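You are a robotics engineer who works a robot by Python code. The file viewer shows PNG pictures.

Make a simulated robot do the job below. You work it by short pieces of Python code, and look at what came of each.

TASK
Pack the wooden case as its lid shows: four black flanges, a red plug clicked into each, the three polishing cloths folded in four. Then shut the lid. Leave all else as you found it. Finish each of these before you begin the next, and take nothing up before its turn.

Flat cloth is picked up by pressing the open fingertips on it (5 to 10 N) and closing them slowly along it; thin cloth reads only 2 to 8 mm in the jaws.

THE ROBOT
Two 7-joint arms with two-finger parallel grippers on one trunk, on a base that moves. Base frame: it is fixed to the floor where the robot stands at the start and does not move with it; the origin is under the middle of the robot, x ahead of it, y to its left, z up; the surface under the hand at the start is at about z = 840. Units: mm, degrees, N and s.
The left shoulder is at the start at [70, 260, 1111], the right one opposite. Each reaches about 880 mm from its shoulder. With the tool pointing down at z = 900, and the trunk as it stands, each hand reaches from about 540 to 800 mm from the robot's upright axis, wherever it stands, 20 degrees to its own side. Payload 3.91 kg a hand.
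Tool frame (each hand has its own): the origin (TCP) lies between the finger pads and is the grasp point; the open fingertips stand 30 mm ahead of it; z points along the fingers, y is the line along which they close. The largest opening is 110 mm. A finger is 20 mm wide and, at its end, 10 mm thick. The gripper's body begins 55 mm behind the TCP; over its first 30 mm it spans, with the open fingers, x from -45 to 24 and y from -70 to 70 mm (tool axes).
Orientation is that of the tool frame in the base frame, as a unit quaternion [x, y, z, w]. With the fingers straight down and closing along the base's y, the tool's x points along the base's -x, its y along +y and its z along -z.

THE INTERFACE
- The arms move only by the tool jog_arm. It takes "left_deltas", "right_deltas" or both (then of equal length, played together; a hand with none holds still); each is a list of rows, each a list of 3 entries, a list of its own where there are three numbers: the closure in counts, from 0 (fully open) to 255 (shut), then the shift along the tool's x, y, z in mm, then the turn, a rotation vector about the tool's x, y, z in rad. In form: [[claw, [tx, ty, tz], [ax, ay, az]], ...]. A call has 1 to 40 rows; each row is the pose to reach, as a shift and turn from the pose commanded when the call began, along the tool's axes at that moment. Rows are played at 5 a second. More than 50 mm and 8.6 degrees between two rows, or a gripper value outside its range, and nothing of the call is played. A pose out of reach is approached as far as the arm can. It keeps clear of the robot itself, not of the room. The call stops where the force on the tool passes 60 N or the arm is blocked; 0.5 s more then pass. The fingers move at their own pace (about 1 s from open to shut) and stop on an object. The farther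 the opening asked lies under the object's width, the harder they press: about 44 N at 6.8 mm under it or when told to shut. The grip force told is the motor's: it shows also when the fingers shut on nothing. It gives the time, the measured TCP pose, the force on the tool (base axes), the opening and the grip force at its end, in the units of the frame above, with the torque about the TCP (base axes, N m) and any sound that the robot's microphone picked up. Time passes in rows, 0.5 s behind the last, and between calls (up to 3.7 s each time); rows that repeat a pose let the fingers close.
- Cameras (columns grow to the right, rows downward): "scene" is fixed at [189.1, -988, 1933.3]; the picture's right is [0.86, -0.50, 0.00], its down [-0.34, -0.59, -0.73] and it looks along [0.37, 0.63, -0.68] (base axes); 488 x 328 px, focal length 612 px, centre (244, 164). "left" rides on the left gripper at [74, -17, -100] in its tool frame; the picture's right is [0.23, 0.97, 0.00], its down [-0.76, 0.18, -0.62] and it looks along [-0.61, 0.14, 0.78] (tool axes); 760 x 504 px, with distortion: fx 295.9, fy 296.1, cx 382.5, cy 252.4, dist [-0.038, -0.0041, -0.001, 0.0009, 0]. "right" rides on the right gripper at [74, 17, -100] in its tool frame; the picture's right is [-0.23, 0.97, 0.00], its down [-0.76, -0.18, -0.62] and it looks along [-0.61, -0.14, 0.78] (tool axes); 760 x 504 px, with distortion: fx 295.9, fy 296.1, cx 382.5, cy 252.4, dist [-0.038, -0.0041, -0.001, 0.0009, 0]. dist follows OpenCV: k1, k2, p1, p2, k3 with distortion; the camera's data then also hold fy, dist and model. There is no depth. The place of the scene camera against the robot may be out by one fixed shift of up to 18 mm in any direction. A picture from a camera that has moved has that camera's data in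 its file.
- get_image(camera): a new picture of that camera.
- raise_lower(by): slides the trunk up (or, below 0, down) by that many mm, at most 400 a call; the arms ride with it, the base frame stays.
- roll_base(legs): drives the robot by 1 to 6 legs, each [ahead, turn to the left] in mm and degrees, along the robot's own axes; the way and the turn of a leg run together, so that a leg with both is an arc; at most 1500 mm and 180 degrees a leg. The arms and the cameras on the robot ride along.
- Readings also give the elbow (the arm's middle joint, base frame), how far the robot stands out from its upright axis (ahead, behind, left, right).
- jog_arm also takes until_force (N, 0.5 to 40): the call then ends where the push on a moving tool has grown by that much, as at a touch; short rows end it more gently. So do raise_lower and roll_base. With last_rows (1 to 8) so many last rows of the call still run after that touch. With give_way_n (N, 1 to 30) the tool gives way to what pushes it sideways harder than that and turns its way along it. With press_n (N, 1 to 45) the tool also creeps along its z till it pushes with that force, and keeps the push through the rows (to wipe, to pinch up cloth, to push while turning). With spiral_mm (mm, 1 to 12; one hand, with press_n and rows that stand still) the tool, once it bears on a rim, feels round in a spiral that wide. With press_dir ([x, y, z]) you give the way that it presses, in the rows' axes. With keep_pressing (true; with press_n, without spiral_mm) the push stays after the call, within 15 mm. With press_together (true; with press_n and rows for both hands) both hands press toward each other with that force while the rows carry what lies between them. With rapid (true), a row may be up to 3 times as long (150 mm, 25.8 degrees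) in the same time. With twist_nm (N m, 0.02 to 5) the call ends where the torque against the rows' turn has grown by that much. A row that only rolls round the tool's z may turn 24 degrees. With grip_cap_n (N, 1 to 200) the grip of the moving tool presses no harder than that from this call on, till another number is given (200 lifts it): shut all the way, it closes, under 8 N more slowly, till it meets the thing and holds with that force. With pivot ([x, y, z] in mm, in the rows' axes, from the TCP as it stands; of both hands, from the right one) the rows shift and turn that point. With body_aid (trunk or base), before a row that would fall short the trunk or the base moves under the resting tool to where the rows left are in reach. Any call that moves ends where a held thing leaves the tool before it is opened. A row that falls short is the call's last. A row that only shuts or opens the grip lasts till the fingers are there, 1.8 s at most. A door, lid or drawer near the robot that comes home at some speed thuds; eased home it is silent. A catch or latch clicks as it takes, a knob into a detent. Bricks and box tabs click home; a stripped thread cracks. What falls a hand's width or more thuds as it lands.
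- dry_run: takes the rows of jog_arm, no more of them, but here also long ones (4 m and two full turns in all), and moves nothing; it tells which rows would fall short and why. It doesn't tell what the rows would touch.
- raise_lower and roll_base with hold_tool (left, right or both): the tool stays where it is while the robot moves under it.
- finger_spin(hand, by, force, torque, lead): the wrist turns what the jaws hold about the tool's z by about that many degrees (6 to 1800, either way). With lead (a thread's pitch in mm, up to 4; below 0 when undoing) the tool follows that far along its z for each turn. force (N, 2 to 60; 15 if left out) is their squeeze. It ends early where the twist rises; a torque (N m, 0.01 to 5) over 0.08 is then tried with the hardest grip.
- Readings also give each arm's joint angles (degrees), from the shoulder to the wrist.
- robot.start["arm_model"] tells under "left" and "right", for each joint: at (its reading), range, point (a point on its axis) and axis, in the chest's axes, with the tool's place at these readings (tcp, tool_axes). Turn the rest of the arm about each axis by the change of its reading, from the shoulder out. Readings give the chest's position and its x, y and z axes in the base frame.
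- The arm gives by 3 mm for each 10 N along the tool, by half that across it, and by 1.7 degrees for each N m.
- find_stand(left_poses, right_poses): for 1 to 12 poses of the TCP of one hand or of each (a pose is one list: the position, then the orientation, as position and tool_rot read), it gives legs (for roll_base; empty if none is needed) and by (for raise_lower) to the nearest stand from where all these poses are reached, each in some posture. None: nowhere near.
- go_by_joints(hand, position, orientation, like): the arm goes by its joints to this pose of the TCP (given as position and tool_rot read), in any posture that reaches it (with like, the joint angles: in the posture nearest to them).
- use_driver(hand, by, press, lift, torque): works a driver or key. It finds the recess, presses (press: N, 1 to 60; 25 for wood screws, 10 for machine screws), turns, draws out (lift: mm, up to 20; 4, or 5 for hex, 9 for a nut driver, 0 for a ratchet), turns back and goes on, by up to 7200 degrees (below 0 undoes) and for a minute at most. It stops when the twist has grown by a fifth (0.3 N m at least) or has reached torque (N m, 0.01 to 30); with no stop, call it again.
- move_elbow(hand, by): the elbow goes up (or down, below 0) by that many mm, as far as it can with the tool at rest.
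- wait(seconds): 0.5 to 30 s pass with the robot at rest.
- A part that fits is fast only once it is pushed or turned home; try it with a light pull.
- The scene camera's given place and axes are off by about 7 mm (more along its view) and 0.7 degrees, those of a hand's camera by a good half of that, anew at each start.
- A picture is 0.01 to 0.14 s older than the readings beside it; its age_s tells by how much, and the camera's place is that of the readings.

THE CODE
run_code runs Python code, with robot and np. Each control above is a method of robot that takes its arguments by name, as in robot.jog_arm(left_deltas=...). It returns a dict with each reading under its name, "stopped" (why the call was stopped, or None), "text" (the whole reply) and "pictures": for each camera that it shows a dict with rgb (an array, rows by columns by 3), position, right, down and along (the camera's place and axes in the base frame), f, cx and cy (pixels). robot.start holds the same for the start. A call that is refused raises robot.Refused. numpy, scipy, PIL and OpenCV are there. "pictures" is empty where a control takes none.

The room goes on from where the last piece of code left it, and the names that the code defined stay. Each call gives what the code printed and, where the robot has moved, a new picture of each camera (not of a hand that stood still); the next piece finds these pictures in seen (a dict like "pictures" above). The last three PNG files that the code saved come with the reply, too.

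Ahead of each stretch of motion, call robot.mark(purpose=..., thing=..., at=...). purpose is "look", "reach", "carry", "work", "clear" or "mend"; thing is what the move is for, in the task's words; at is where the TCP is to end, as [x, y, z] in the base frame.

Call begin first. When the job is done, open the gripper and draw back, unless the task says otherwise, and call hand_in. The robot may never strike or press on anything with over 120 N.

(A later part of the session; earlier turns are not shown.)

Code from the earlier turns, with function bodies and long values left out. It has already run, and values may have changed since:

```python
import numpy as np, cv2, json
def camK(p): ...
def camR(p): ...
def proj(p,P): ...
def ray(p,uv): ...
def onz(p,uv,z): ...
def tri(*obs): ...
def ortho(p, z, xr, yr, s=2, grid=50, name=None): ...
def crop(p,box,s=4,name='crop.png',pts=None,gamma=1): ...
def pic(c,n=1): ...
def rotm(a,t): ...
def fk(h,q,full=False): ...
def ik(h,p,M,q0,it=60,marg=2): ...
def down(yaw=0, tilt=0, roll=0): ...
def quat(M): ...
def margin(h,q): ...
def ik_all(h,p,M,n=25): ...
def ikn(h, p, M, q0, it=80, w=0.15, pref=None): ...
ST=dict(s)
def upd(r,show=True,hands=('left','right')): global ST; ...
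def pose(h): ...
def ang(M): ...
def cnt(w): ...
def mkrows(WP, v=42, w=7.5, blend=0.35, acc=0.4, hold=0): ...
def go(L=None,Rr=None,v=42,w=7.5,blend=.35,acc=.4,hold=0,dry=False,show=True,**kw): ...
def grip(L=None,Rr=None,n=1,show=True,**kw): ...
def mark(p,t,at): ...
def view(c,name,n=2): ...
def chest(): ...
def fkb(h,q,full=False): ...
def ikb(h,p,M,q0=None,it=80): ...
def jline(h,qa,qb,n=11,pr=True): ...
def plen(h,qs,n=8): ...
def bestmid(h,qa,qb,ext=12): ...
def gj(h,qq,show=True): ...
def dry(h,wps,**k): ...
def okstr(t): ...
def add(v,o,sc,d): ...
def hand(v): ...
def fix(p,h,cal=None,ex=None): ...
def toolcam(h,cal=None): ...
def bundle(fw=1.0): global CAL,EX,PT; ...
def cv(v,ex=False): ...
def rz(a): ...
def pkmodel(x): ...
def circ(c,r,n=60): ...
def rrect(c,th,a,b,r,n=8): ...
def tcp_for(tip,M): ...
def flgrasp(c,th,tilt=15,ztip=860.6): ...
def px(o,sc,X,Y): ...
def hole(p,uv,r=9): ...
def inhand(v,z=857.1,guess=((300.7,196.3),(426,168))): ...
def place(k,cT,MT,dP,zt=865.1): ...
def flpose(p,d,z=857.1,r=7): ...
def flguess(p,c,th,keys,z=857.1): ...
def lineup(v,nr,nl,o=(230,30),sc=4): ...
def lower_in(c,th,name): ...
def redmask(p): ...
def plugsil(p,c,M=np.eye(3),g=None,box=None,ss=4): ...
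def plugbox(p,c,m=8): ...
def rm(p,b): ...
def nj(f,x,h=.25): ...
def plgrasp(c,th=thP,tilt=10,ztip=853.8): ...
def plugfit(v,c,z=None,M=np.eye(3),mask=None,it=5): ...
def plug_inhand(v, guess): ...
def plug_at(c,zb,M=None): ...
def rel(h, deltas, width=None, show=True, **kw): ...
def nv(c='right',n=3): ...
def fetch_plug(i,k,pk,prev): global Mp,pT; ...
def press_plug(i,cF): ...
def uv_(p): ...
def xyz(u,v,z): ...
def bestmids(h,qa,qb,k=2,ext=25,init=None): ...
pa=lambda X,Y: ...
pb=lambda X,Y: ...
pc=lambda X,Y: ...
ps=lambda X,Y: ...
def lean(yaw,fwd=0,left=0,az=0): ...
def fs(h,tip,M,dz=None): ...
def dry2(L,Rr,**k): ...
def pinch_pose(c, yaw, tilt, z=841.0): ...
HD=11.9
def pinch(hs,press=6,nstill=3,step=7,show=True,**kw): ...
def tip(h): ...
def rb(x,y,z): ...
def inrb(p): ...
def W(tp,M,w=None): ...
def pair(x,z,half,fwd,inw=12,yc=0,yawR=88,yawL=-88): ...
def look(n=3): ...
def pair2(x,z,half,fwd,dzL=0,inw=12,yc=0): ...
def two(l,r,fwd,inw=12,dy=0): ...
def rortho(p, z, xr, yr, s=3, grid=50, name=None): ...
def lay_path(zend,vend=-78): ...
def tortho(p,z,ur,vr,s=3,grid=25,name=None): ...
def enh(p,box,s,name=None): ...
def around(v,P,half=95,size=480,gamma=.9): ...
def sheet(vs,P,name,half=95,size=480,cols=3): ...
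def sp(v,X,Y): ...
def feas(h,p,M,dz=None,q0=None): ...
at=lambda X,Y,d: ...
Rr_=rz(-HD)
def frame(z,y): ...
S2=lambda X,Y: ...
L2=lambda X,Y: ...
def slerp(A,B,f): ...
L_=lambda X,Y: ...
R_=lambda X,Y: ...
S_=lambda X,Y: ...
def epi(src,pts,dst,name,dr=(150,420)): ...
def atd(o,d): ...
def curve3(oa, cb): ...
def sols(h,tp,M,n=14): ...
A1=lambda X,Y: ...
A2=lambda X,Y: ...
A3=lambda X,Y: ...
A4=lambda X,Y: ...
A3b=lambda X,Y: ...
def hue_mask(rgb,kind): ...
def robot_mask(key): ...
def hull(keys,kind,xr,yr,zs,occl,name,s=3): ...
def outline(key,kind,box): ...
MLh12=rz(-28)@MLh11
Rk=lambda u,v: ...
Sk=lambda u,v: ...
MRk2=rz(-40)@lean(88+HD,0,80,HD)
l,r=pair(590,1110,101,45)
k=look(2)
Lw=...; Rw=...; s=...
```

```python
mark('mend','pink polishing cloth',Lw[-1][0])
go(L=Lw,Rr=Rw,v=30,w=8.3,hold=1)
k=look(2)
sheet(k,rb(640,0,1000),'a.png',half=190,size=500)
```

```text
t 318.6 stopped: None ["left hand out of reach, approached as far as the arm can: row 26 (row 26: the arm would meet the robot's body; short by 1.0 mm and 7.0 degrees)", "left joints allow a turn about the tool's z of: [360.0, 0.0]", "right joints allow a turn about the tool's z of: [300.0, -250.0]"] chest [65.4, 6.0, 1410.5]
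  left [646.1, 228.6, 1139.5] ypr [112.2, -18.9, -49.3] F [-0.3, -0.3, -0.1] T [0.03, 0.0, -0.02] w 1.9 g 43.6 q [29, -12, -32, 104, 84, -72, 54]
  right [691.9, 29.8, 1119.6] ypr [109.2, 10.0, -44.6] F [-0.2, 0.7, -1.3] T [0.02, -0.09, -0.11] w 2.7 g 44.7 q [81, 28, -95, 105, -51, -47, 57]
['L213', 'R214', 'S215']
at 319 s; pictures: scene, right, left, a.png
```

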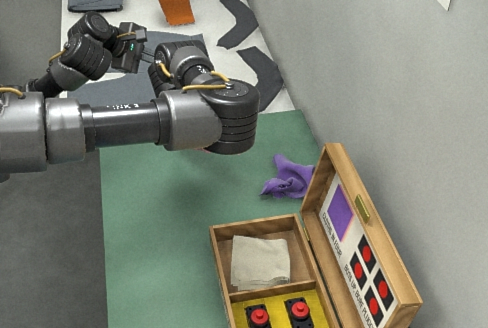

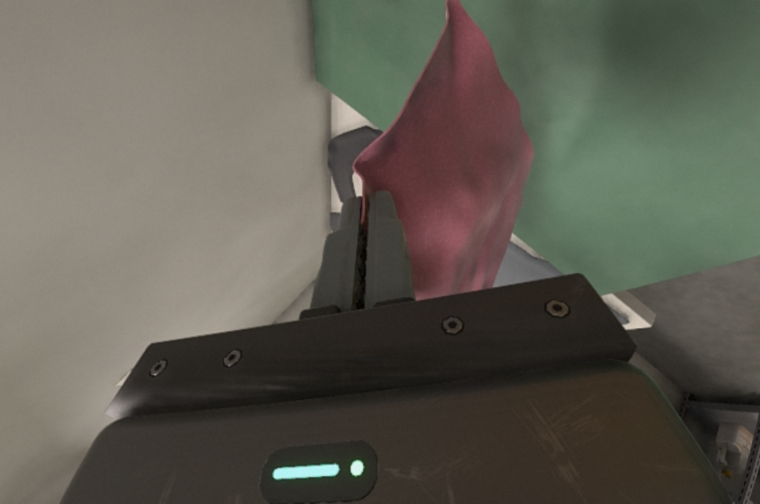

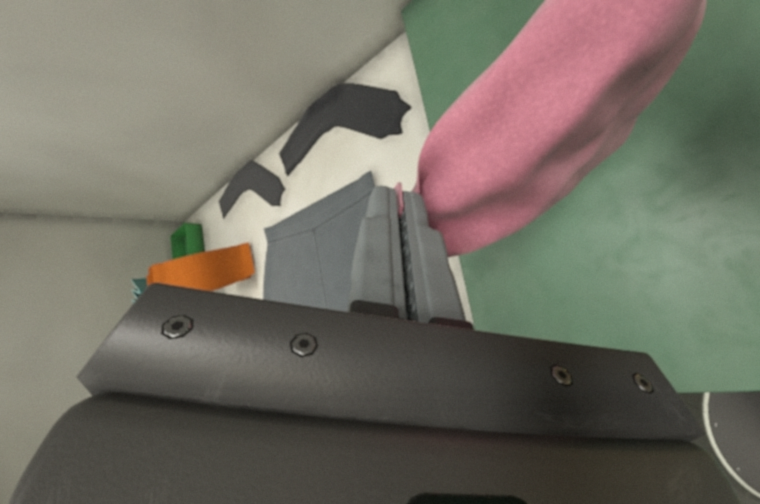

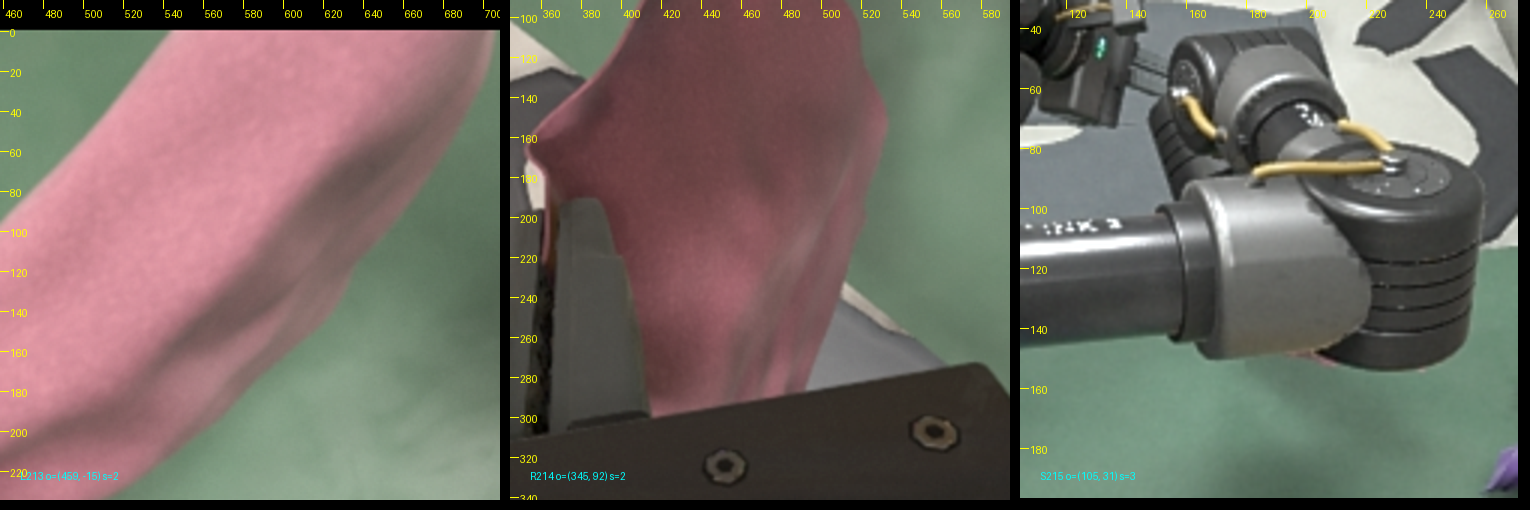

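```python
print(inrb(tip('left')),inrb(tip('right')),inrb(ST['right_elbow']),inrb(ST['left_elbow']))
for yl in (75,90):
  Lw=[W(rb(580,100,1080),lean(yl+HD,48,-5,HD))];Rw=[W(rb(575,-58,1208),lean(88+HD,58,5,HD))]
  print(dry2(Lw,Rw,v=26)[:260])
print([inrb(xyz(369,v,840)).round() for v in (0,200,400,500)])
```

```text
[ 637.67   95.58 1120.98] [ 638.31  -99.85 1098.57] [ 414.33 -407.44 1352.  ] [ 271.3   168.56 1102.  ]
[8] left hand would fall short: row 2, 3, 4, 5, 6, 7, 8 (row 2: the arm would meet the robot's body; short by 10.0 mm and 5.0 degrees; another posture of the arm reaches the last pose; with body_aid the robot looks for a place from which the rows are in reach)
[8] left hand would fall short: row 2, 3, 4, 5, 6, 7, 8 (row 2: the arm would meet the robot's body; short by 10.0 mm and 3.0 degrees; another posture of the arm reaches the last pose; with body_aid the robot looks for a place from which the rows are in reach)
[array([ 253., -179.,  840.]), array([354.,  -6., 840.]), array([455., 166., 840.]), array([506., 253., 840.])]
at 319 s; pictures: scene
```

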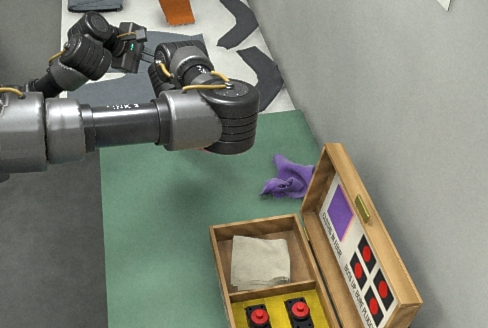

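```python
mark('mend','pink polishing cloth',pose('left')[0])
r=upd(robot.move_elbow(hand='left',by=50));print(inrb(ST['left_elbow']))
r=upd(robot.move_elbow(hand='right',by=-230));print(inrb(ST['right_elbow']))
k=look(2)
sheet(k,rb(640,0,1000),'a.png',half=190,size=500)
enh(cv(k[2]),(150,60,270,190),7,'b.png')
```

```text
t 319.7 stopped: None ['left hand out of reach, approached as far as the arm can: row 1'] chest [65.3, 6.4, 1410.5]
  left [646.1, 229.1, 1139.4] ypr [112.1, -18.8, -49.3] F [-0.2, -0.5, -0.2] T [0.05, -0.02, 0.0] w 1.9 g 44.6 q [29, -12, -32, 104, 84, -72, 54]
  right [691.9, 30.1, 1119.5] ypr [109.2, 10.0, -44.6] F [-0.3, 0.7, -1.3] T [0.03, -0.12, -0.11] w 2.7 g 44.2 q [81, 28, -95, 105, -51, -47, 57]
[ 271.32  168.15 1102.  ]
t 322.0 stopped: None [] chest [65.5, 6.4, 1411.0]
  left [646.2, 229.1, 1139.3] ypr [112.1, -18.8, -49.3] F [-0.3, -0.4, 0.1] T [0.04, 0.01, -0.01] w 1.9 g 44.2 q [29, -12, -32, 104, 83, -72, 54]
  right [692.3, 29.5, 1120.1] ypr [109.2, 10.0, -44.6] F [0.2, 0.5, -1.3] T [0.03, -0.06, -0.08] w 2.7 g 44.3 q [38, 8, -20, 101, -84, -73, 17]
[ 326.08 -302.29 1134.  ]
['L216', 'R217', 'S218']
at 322 s; pictures: scene, a.png, b.png
```

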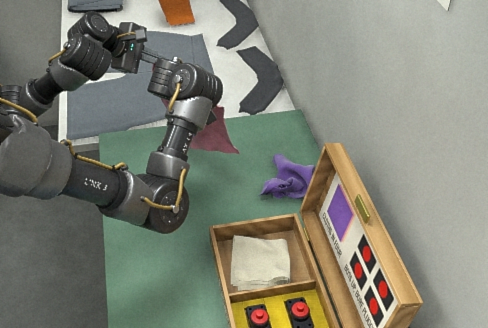

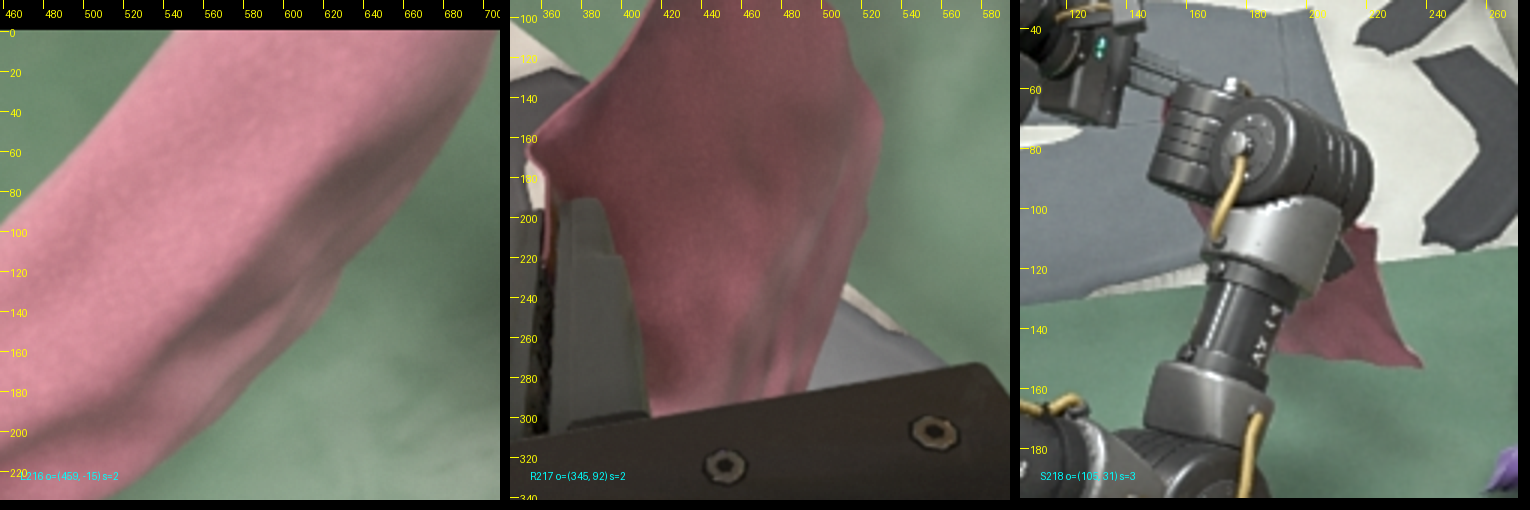

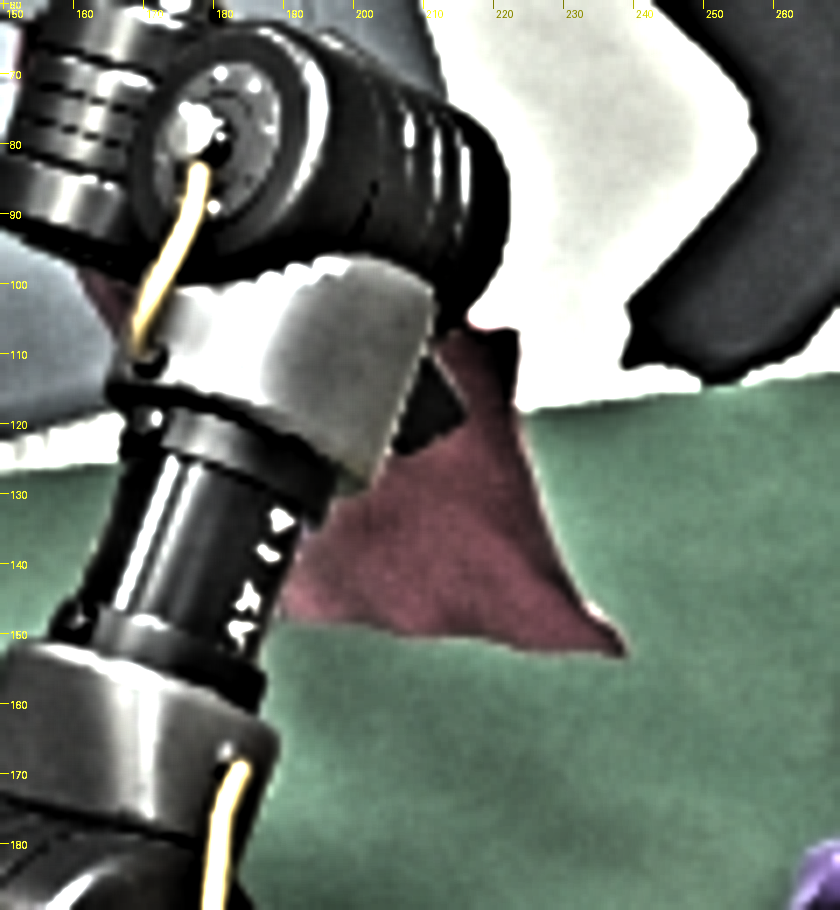

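```python
def chain(h,wps,q=None):
    q=np.array(ST[h+'_joint angles']) if q is None else q;out=[]
    for w in wps:
        q,e=ikb(h,w[0],w[1],q);out.append(f'{q.round().astype(int).tolist()} e{e:.0f}')
    return out
for yl,fl,P1 in ((80,52,[640,120,1085]),(60,50,[630,120,1085]),(40,48,[620,120,1080]),(80,58,[640,110,1085])):
  Lw=[W(rb(*P1),lean(yl+HD,fl,0,HD))];Rw=[W(rb(P1[0]-5,P1[1]-158,P1[2]+128),lean(80+HD,60,3,HD))]
  print(yl,dry2(Lw,Rw,v=26)[:200],chain('left',Lw),chain('right',Rw))
```

```text
80 [8] every row is in reach ['[35, 16, -57, 106, 39, -81, 100] e0'] ['[48, 10, -51, 112, -19, -94, -10] e0']
60 [10] every row is in reach ['[35, 17, -57, 108, 33, -84, 85] e0'] ['[47, 11, -52, 114, -17, -96, -11] e0']
40 [12] left hand would fall short: row 2, 3, 4, 5, 6, 7, 8, 9, 10, 11, 12 (row 2: the arm would meet the robot's body; short by 4.0 mm and 6.0 degrees; another posture of the arm reaches the last pose;  ['[34, 17, -55, 109, 30, -86, 67] e0'] ['[47, 12, -53, 115, -17, -96, -9] e0']
80 [8] every row is in reach ['[33, 12, -60, 104, 61, -72, 80] e0'] ['[46, 11, -49, 113, -19, -94, -12] e0']
at 322 s; pictures: scene
```

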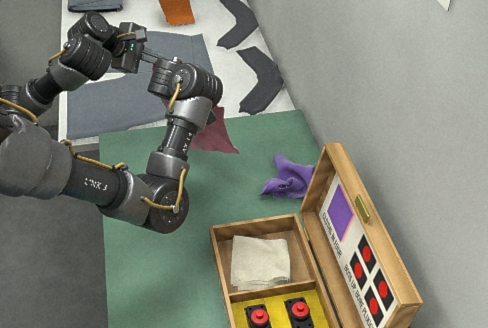

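```python
for x in (605,620,640):
    Lw=[W(rb(x,122,1085),lean(80+HD,52,0,HD))];Rw=[W(rb(x-5,-36,1215),lean(80+HD,60,3,HD))]
    s=dry2(Lw,Rw,v=26);print(x,s[:100])
    if 'every row' in s: break
mark('mend','pink polishing cloth',Rw[-1][0])
go(L=Lw,Rr=Rw,v=26,hold=2)
k=look(2)
sheet(k,rb(620,20,1030),'a.png',half=190,size=500)
enh(cv(k[2]),(120,30,260,190),6,'b.png')
```

```text
605 [8] left hand would fall short: row 2, 3, 4, 5, 6, 7, 8 (row 2: the arm would meet the robot's body;
620 [8] every row is in reach
t 324.7 stopped: None ["left joints allow a turn about the tool's z of: [360.0, 0.0]", "right joints allow a turn about the tool's z of: [40.0, -250.0]"] chest [65.2, 6.6, 1410.1]
  left [623.4, 247.3, 1105.9] ypr [95.4, 7.3, -51.6] F [0.1, -5.3, 6.0] T [-0.22, -0.09, -0.05] w 1.9 g 43.9 q [23, -8, -34, 107, 79, -68, 30]
  right [649.4, 92.4, 1228.3] ypr [99.4, 9.8, -59.5] F [-0.1, 5.7, -7.6] T [-0.1, -0.15, -0.08] w 2.7 g 44.3 q [107, -1, -116, 111, -83, -50, 129]
['L219', 'R220', 'S221']
at 326 s; pictures: scene, right, left, a.png, b.png
```

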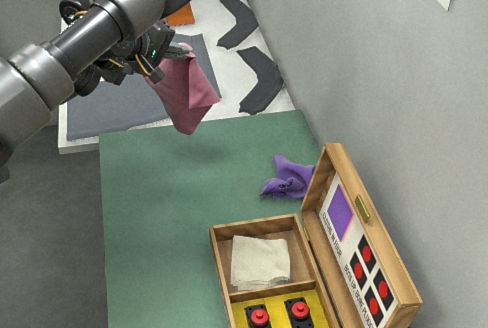

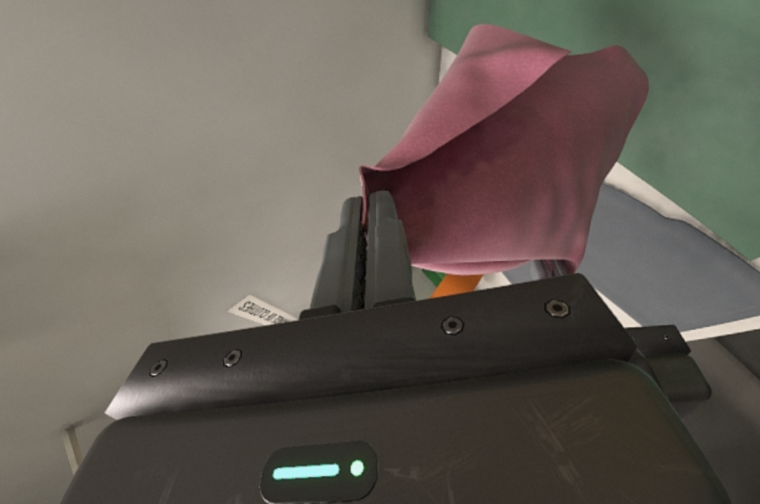

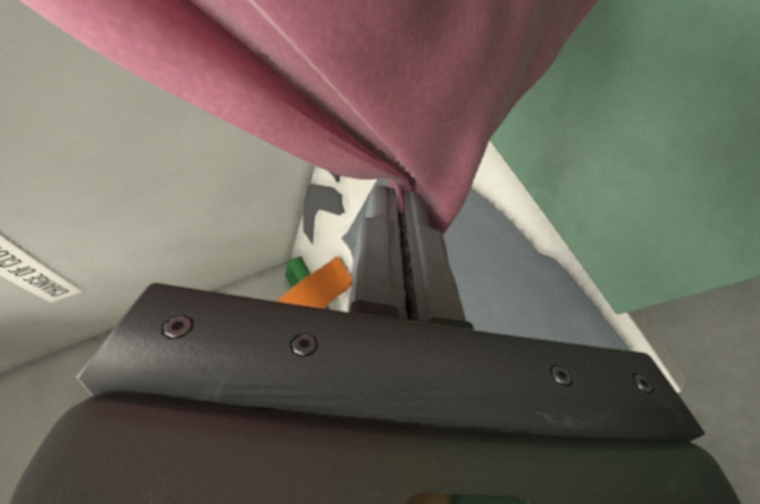

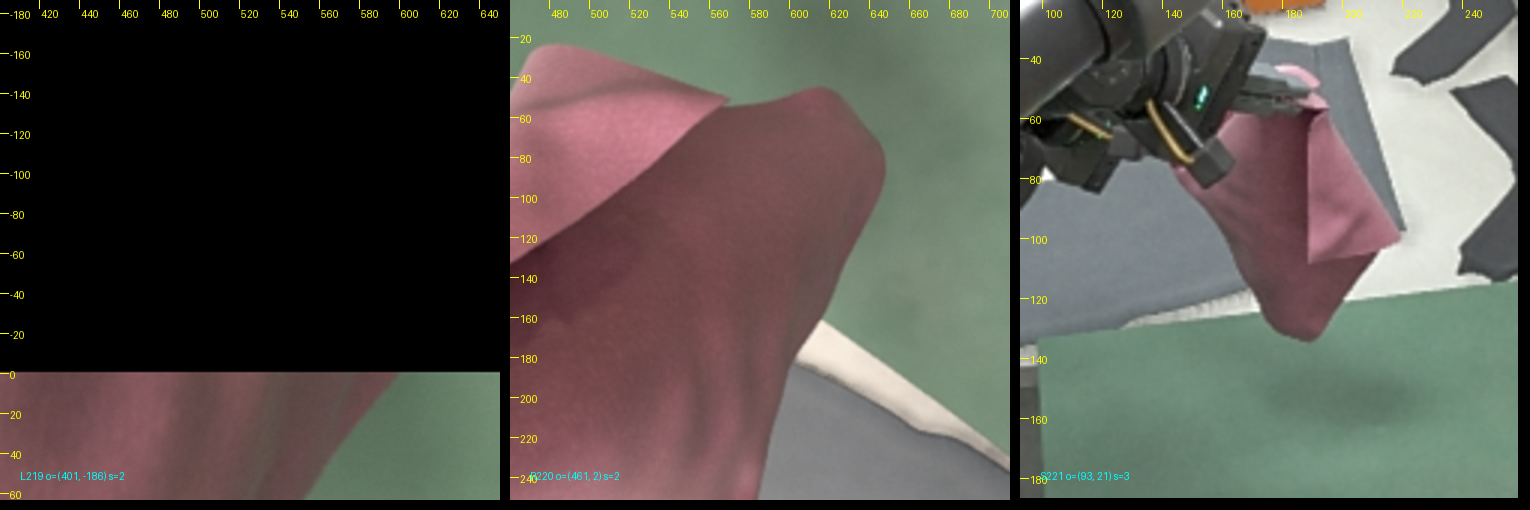

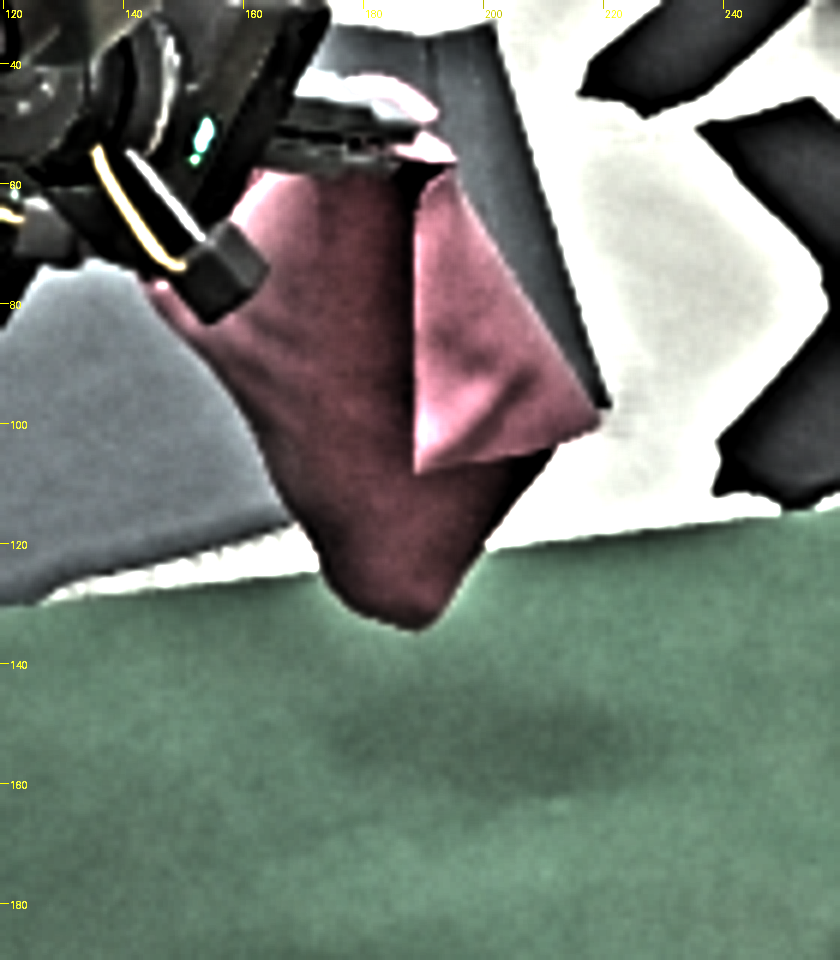

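```python
k=look(4)
crop(cv(k[1]),(340,0,680,300),4,'a.png',gamma=.65);crop(cv(k[2]),(135,30,235,145),8,'b.png',gamma=.7)
tl,tr=tip('left'),tip('right');print(inrb(tl),inrb(tr),np.linalg.norm(tl-tr))
Rk=lambda u,v:(cv(k[1]),np.array([u,v],float));Sk=lambda u,v:(cv(k[2]),np.array([u,v],float))
outS=[Sk(*a) for a in [(189,108),(205,105),(219.5,100),(210,105),(200,121),(193,132),(188,134.5),(180,132),(174,127),(170,118),(162,103),(155,89),(145,78)]]
prev=None
for uv in [(571,52),(520,33),(482,24),(592,52),(617,45),(632,62),(648,85),(630,130),(603,182),(585,240),(574,272)]:
    X,r=curve3(Rk(*uv),outS);print(uv,inrb(X).round(),round(r,1),'dA',np.linalg.norm(X-tl).round(),'dP',np.linalg.norm(X-tr).round(),proj(cv(k[2]),X).round())
```

```text
['L222', 'R223', 'S224']
[ 619.52  119.87 1087.43] [ 615.26  -35.3  1213.29] 199.84521953625506
(571, 52) [ 610.  -45. 1062.] 0.2 dA 167.0 dP 152.0 [189. 108.]
(520, 33) [ 645.  -59. 1060.] 0.0 dA 182.0 dP 158.0 [204. 105.]
(482, 24) [ 675.  -69. 1061.] 0.2 dA 198.0 dP 167.0 [216. 102.]
(592, 52) [658.  -8. 961.] 0.2 dA 184.0 dP 257.0 [197. 125.]
(617, 45) [645.  -8. 948.] 0.2 dA 191.0 dP 268.0 [193. 131.]
(632, 62) [644.  16. 924.] 0.0 dA 195.0 dP 295.0 [188. 134.]
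(648, 85) [618.  25. 949.] 0.0 dA 168.0 dP 272.0 [177. 130.]
(630, 130) [615.  51. 975.] 0.0 dA 132.0 dP 253.0 [170. 117.]
(603, 182) [ 620.   89. 1002.] 0.2 dA 91.0 dP 245.0 [161. 102.]
(585, 240) [ 591.   88. 1074.] 0.8 dA 45.0 dP 187.0 [149.  83.]
(574, 272) [ 561.   55. 1125.] 10.0 dA 95.0 dP 137.0 [145.  76.]
at 326 s; pictures: a.png, b.png
```

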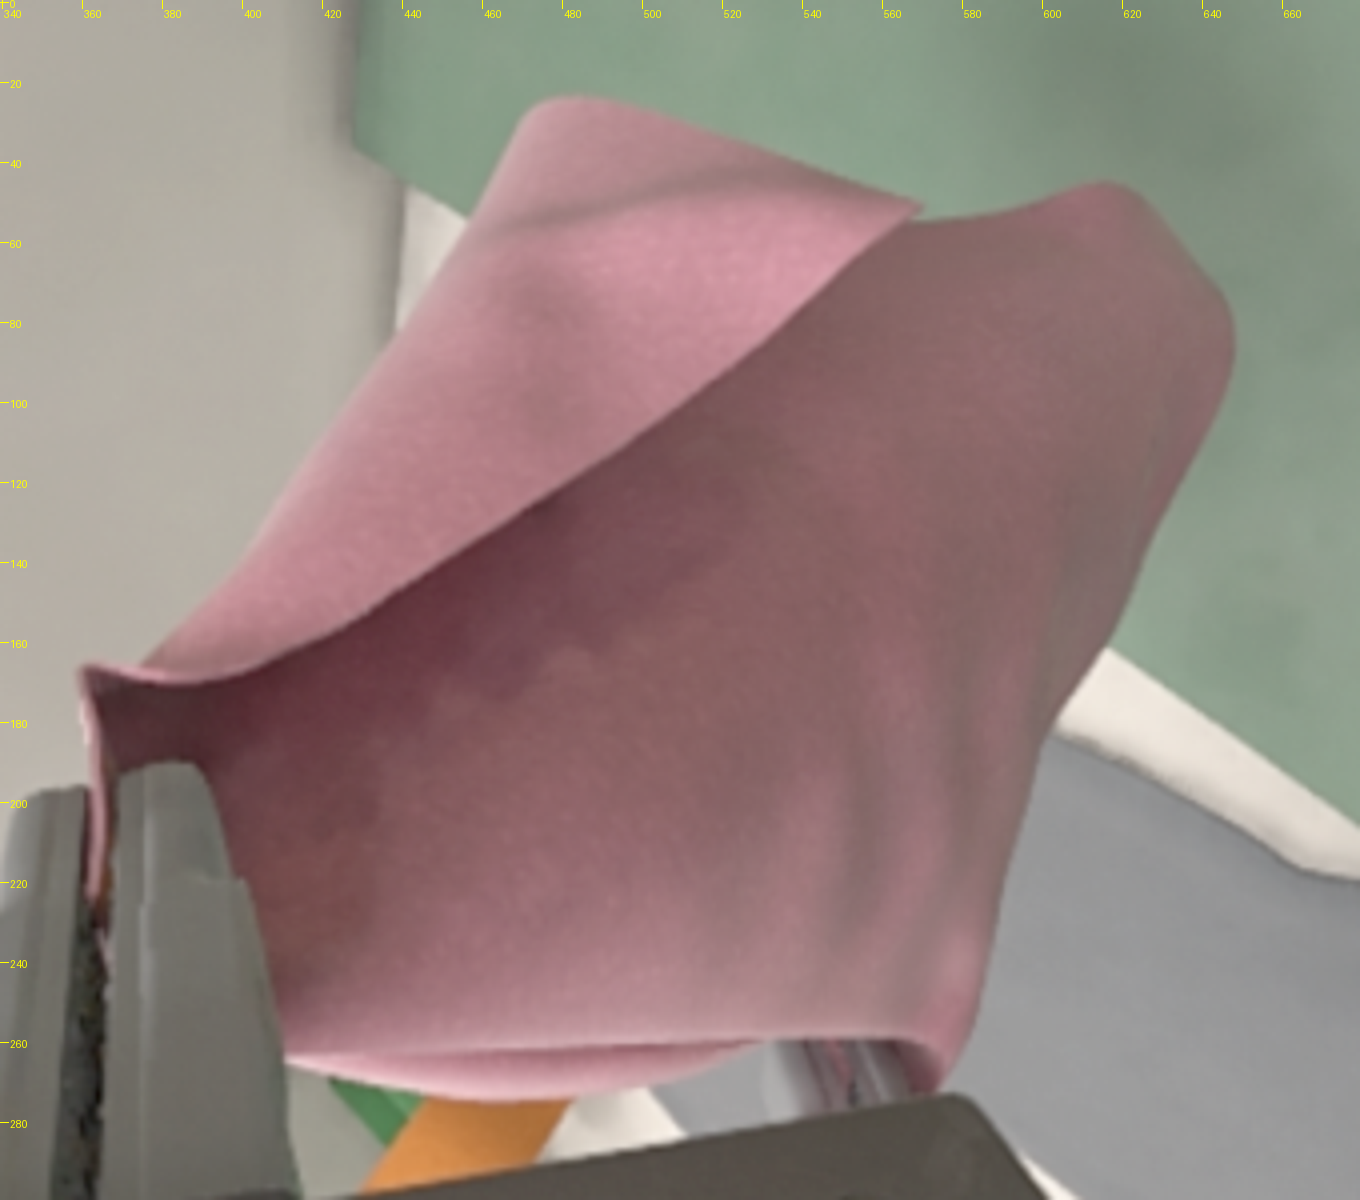

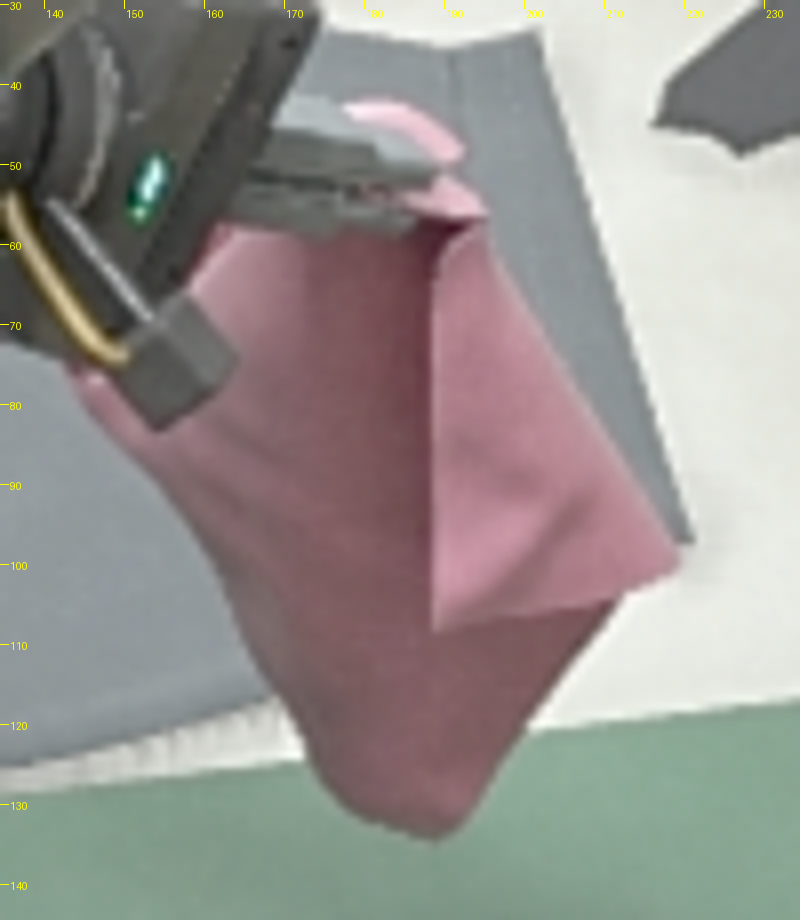

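```python
def two2(l,r,fl,fr,yl=80,yr=85,il=0,ir=8): return W(rb(*l),lean(yl+HD,fl,il,HD)),W(rb(*r),lean(yr+HD,fr,ir,HD))
plans={
'away':[two2((620,122,1075),(600,-68,1085),50,48),two2((650,122,1020),(620,-70,1005),44,40),two2((740,122,945),(700,-70,930),38,34),two2((815,122,900),(772,-70,885),38,34)],
'toward':[two2((700,122,1075),(720,-68,1085),50,50),two2((740,122,1030),(775,-68,1015),46,48),two2((610,122,945),(650,-70,930),30,28),two2((500,122,890),(542,-70,880),15,12)]}
for n_,pl in plans.items():
    Lw=[a for a,b in pl];Rw=[b for a,b in pl];print(n_,dry2(Lw,Rw,v=32)[:400]);print(chain('left',Lw));print(chain('right',Rw))
```

```text
away [16] left hand would fall short: row 15, 16 (row 15: the arm is stretched; short by 16.0 mm and 0.0 degrees; the last pose is in reach with the trunk moved by -50.0 mm; with body_aid the robot looks for a place from which the rows are in reach)
right hand would fall short: row 16 (row 16: joint 3 at its end (1 is at the shoulder); short by 6.0 mm and 0.0 degrees; the last pose is in reach with the
['[22, -10, -31, 105, 78, -68, 27] e0', '[26, 7, -39, 96, 26, -77, 94] e0', '[38, 2, -33, 61, -5, -60, 117] e0', '[55, -8, -26, 15, 0, -33, 107] e20']
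['[88, 15, -110, 109, -60, -56, 88] e0', '[71, 20, -97, 95, -49, -52, 59] e0', '[63, 12, -88, 62, -37, -36, 31] e0', '[55, -13, -11, 9, 0, -30, -71] e2']
toward [19] every row is in reach
['[33, 6, -37, 93, 21, -74, 97] e0', '[37, 6, -35, 78, 1, -67, 115] e0', '[22, 5, -30, 91, -3, -82, 113] e0', '[11, 2, -28, 97, 6, -93, 102] e0']
['[77, 18, -95, 85, -39, -48, 45] e0', '[67, 12, -87, 61, -26, -39, 21] e0', '[61, 14, -82, 71, -49, -40, 38] e0', '[66, 14, -101, 78, -55, -25, 62] e0']
at 326 s; pictures: scene
```

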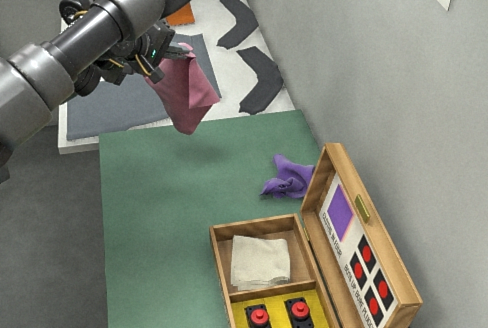

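```python
pl=[two2((690,145,1078),(705,-45,1085),50,50),two2((728,147,1030),(755,-43,1012),46,48),two2((600,147,945),(630,-43,928),30,28),two2((505,147,885),(535,-43,872),15,12)]
Lw=[a for a,b in pl];Rw=[b for a,b in pl];s=dry2(Lw,Rw,v=[30,22,30,26]);print(s)
assert 'every row' in s
mark('carry','pink polishing cloth',Rw[-1][0])
go(L=Lw,Rr=Rw,v=[30,22,30,26])
k=look(3)
rortho(cv(k[2]),845,(420,820),(-260,220),2,50,'a.png')
```

```text
[21] every row is in reach
t 330.7 stopped: None ["left joints allow a turn about the tool's z of: [340.0, -130.0]", "right joints allow a turn about the tool's z of: [220.0, -260.0]"] chest [65.1, 6.6, 1411.6]
  left [520.7, 255.0, 911.8] ypr [92.7, 3.1, -14.9] F [0.1, -0.2, 0.2] T [0.01, -0.02, 0.01] w 1.9 g 44.1 q [16, 2, -38, 92, 64, -92, 55]
  right [592.4, 71.0, 902.5] ypr [98.7, 9.3, -11.5] F [0.3, 0.3, -0.1] T [-0.02, -0.01, -0.01] w 2.7 g 44.2 q [74, 6, -120, 78, -44, -18, 75]
['L225', 'R226', 'S227']
at 331 s; pictures: scene, right, left, a.png
```

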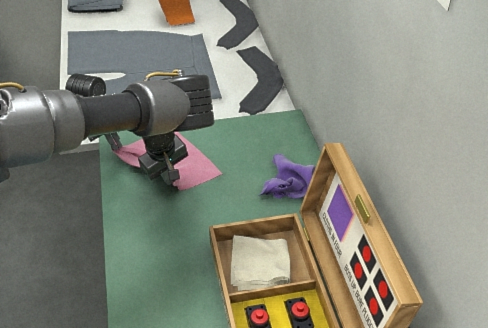

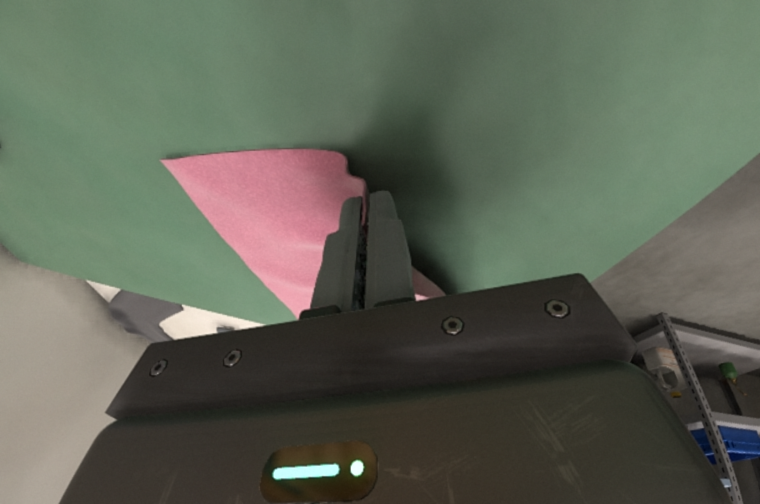

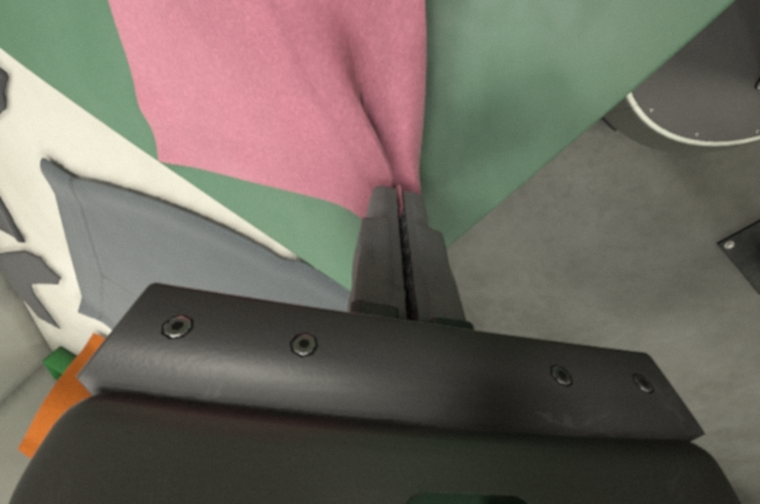

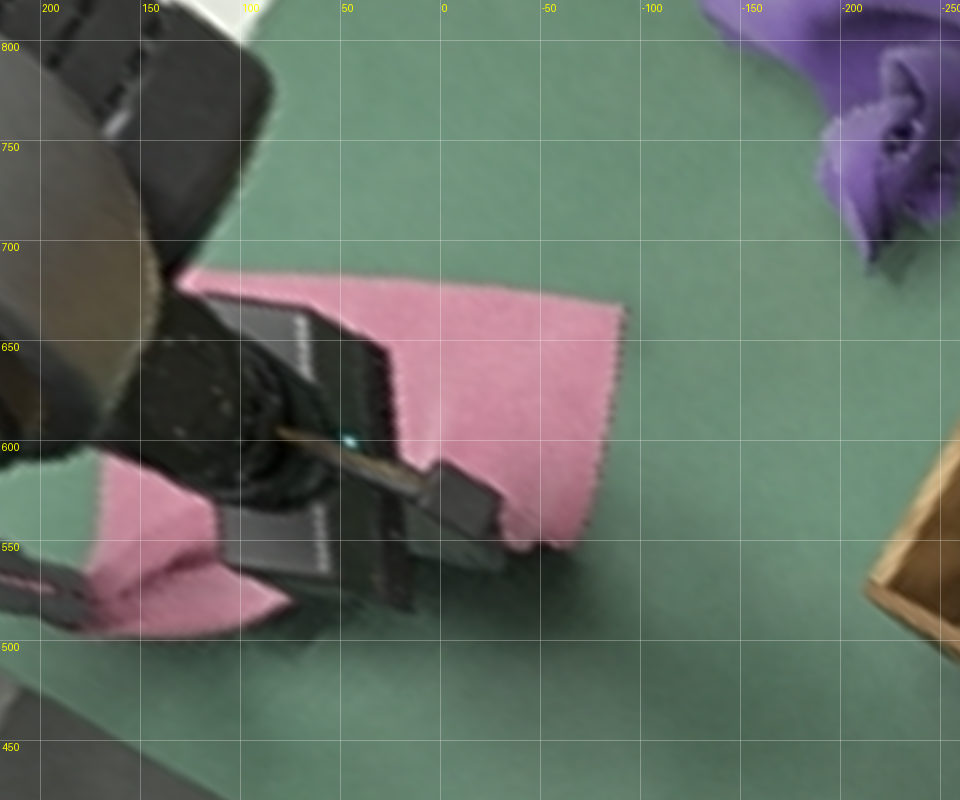

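```python
crop(cv(k[2]),(95,120,235,205),10,'a.png',gamma=.8)
print(inrb(onz(cv(k[0]),np.array([160,161.]),842)),inrb(onz(cv(k[1]),np.array([161,159.]),842)))
```

```text
[693.87 173.21 842.  ] [669.8  -83.72 842.  ]
at 331 s; pictures: a.png
```

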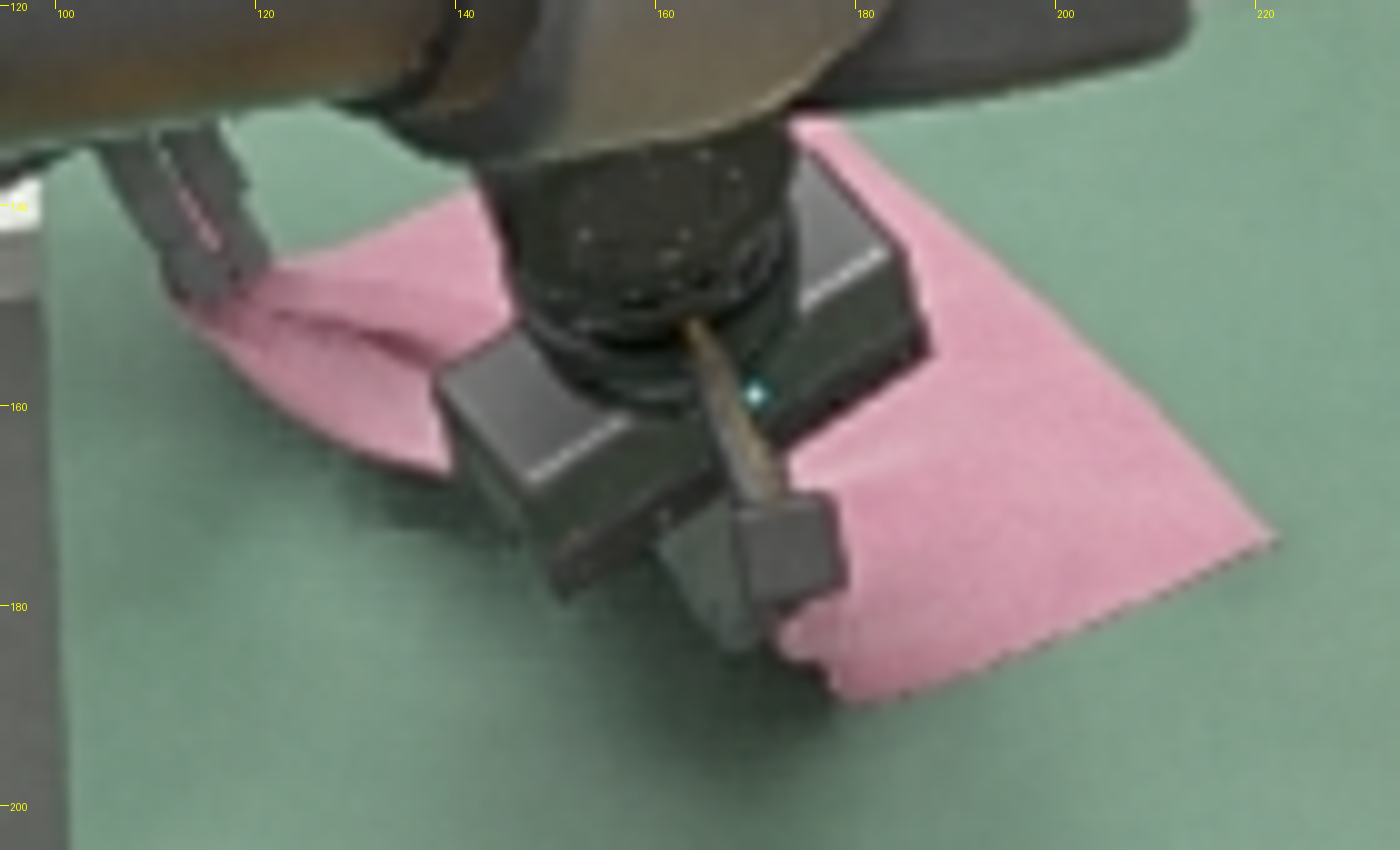

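```python
tl,tr=inrb(tip('left')),inrb(tip('right'));ML0,MR0=pose('left')[1],pose('right')[1]
Lw=[W(rb(tl[0]-6,tl[1],tl[2]),ML0,40),W(rb(tl[0]-8,tl[1]+3,925),ML0,46),W(rb(590,165,935),lean(55+HD,12,0,HD),46)]
Rw=[W(rb(tr[0]-12,tr[1],tr[2]+3),MR0,40),W(rb(tr[0]-14,tr[1]-3,920),MR0,46),W(rb(590,-80,935),lean(125+HD,12,3,HD),46)]
s=dry2(Lw,Rw,v=[6,25,30]);print(s)
assert 'every row' in s
mark('clear','pink polishing cloth',Rw[-1][0])
go(L=Lw,Rr=Rw,v=[6,25,30])
k=look(3)
rortho(cv(k[2]),845,(420,820),(-260,220),2,50,'a.png')
```

```text
[12] every row is in reach
t 333.7 stopped: None ["left joints allow a turn about the tool's z of: [300.0, -160.0]", "right joints allow a turn about the tool's z of: [170.0, -220.0]"] chest [65.2, 6.5, 1409.7]
  left [602.4, 288.6, 964.4] ypr [67.6, 6.7, -9.8] F [0.1, 0.0, 0.4] T [-0.02, 0.04, 0.0] w 45.1 g 0.1 q [28, -1, -28, 81, 50, -99, 32]
  right [652.8, 47.5, 964.5] ypr [136.8, -4.4, -11.3] F [0.4, 0.7, 0.3] T [-0.09, 0.07, -0.03] w 45.6 g 0.0 q [84, 6, -123, 75, -50, -8, 37]
['L228', 'R229', 'S230']
at 334 s; pictures: scene, right, left, a.png
```

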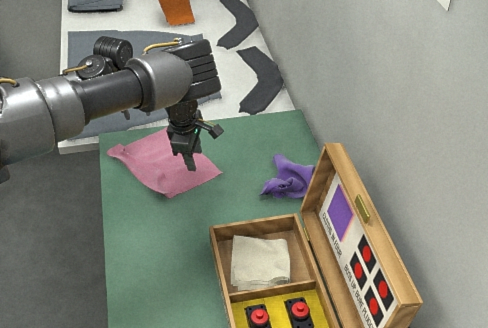

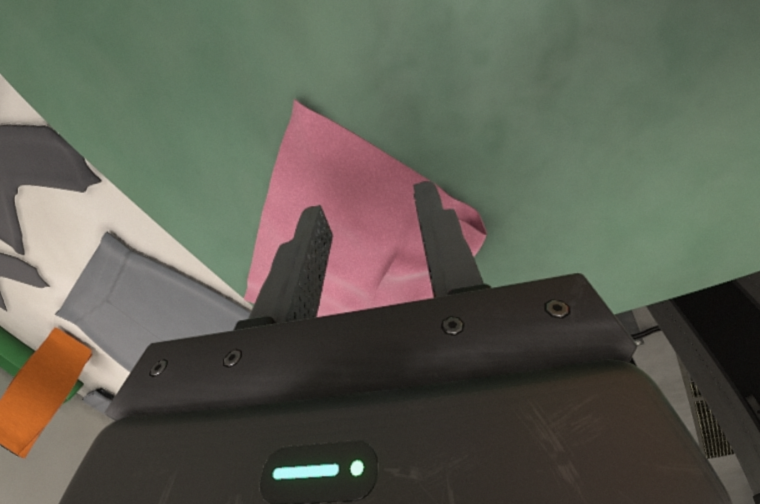

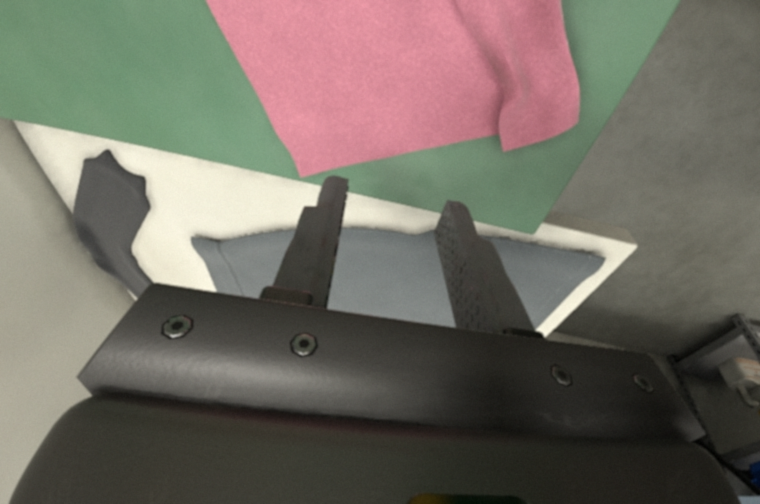

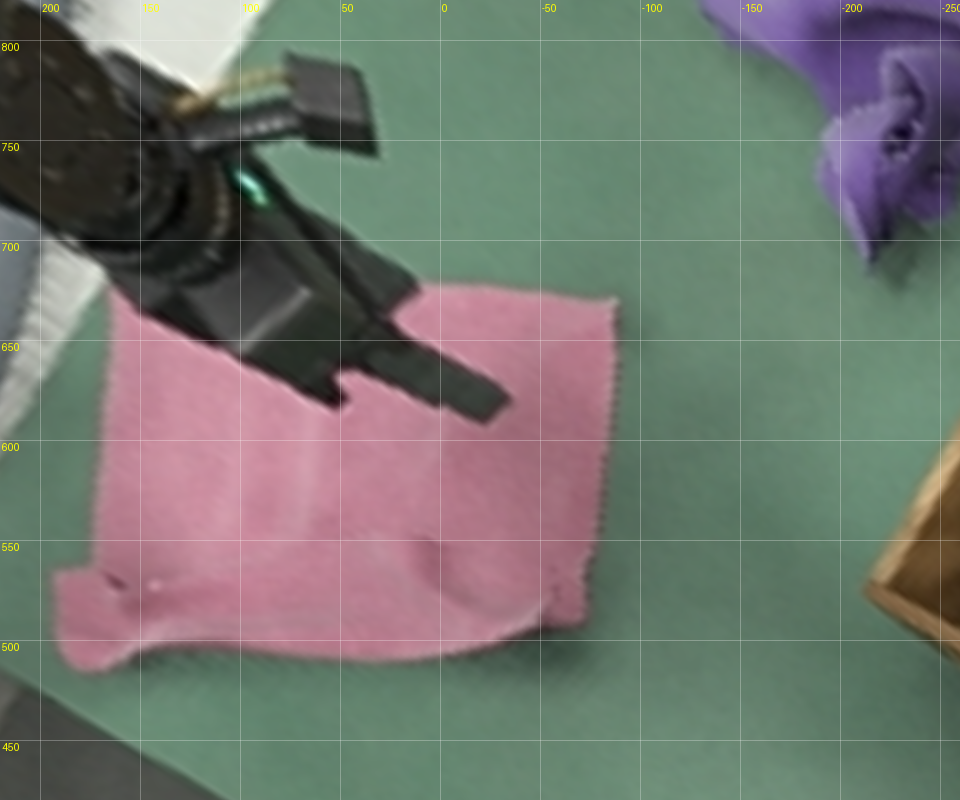

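```python
pL,pR=cv(k[0]),cv(k[1])
cX=onz(pL,np.array([301,176.5]),842);cB=onz(pR,np.array([294.5,99.5]),843)
hX1=onz(pL,np.array([262,105.]),842);hX2=onz(pL,np.array([400,157.]),842);hB1=onz(pR,np.array([272,190.]),842);hB2=onz(pR,np.array([375,148.]),842)
def az(v): v=Rr_@v;return np.degrees(np.arctan2(v[1],v[0]))
print(inrb(cX).round(1),uv_(cX),inrb(cB).round(1),np.linalg.norm(cX-cB),az(hX1-cX),az(hX2-cX),az(hB1-cB),az(hB2-cB))
crop(pL,(260,130,360,210),7,'a.png',pts=proj(pL,cX));crop(pR,(255,70,355,150),7,'b.png',pts=proj(pR,cB))
un=lambda v:v/np.linalg.norm(v)
bX=un(un(hX1-cX)+un(hX2-cX));bB=un(un(hB1-cB)+un(hB2-cB));print(az(bX),az(bB))
for dz in (300,260,230):
  for tl_ in (0,8):
    cl=cX+19*bX;cr=cB+19*bB
    pl_,Ml_=pinch_pose(cl,az(bX)+180+HD,tl_);pr_,Mr_=pinch_pose(cr,az(bB)+HD,-tl_*0)
    print(dz,tl_,[(lambda o:(o[0].round().astype(int).tolist(),round(o[1])))(feas(h,p_,M_,dz,np.array(ST[h+'_joint angles']))) for h,p_,M_ in(('left',pl_,Ml_),('right',pr_,Mr_))])
```

```text
[693.7 172.  842. ] [571.5 525.8 842. ] [672.9 -82.2 843. ] 255.00986142070767 -93.06663264582188 174.2818288709094 86.49537821079704 173.7649427372194
-139.39240188745623 130.12914784314245
300 0 [([53, -8, -6, 15, 0, -68, 50], 18), ([67, -17, -146, 6, -5, 60, 61], 210)]
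300 8 [([53, -8, -14, 15, 0, -63, 55], 8), ([67, -17, -146, 6, -5, 60, 61], 210)]
260 0 [([58, -8, -5, 11, -1, -69, 51], 0), ([72, -17, -146, 13, -15, 58, 53], 178)]
260 8 [([49, -8, -12, 30, 9, -75, 46], 0), ([72, -17, -146, 13, -15, 58, 53], 178)]
230 0 [([51, -9, -5, 31, 12, -83, 39], 0), ([75, -18, -146, 18, -33, 52, 36], 113)]
230 8 [([47, -8, -13, 39, 17, -82, 39], 0), ([75, -18, -146, 18, -33, 52, 36], 113)]
at 334 s; pictures: a.png, b.png
```

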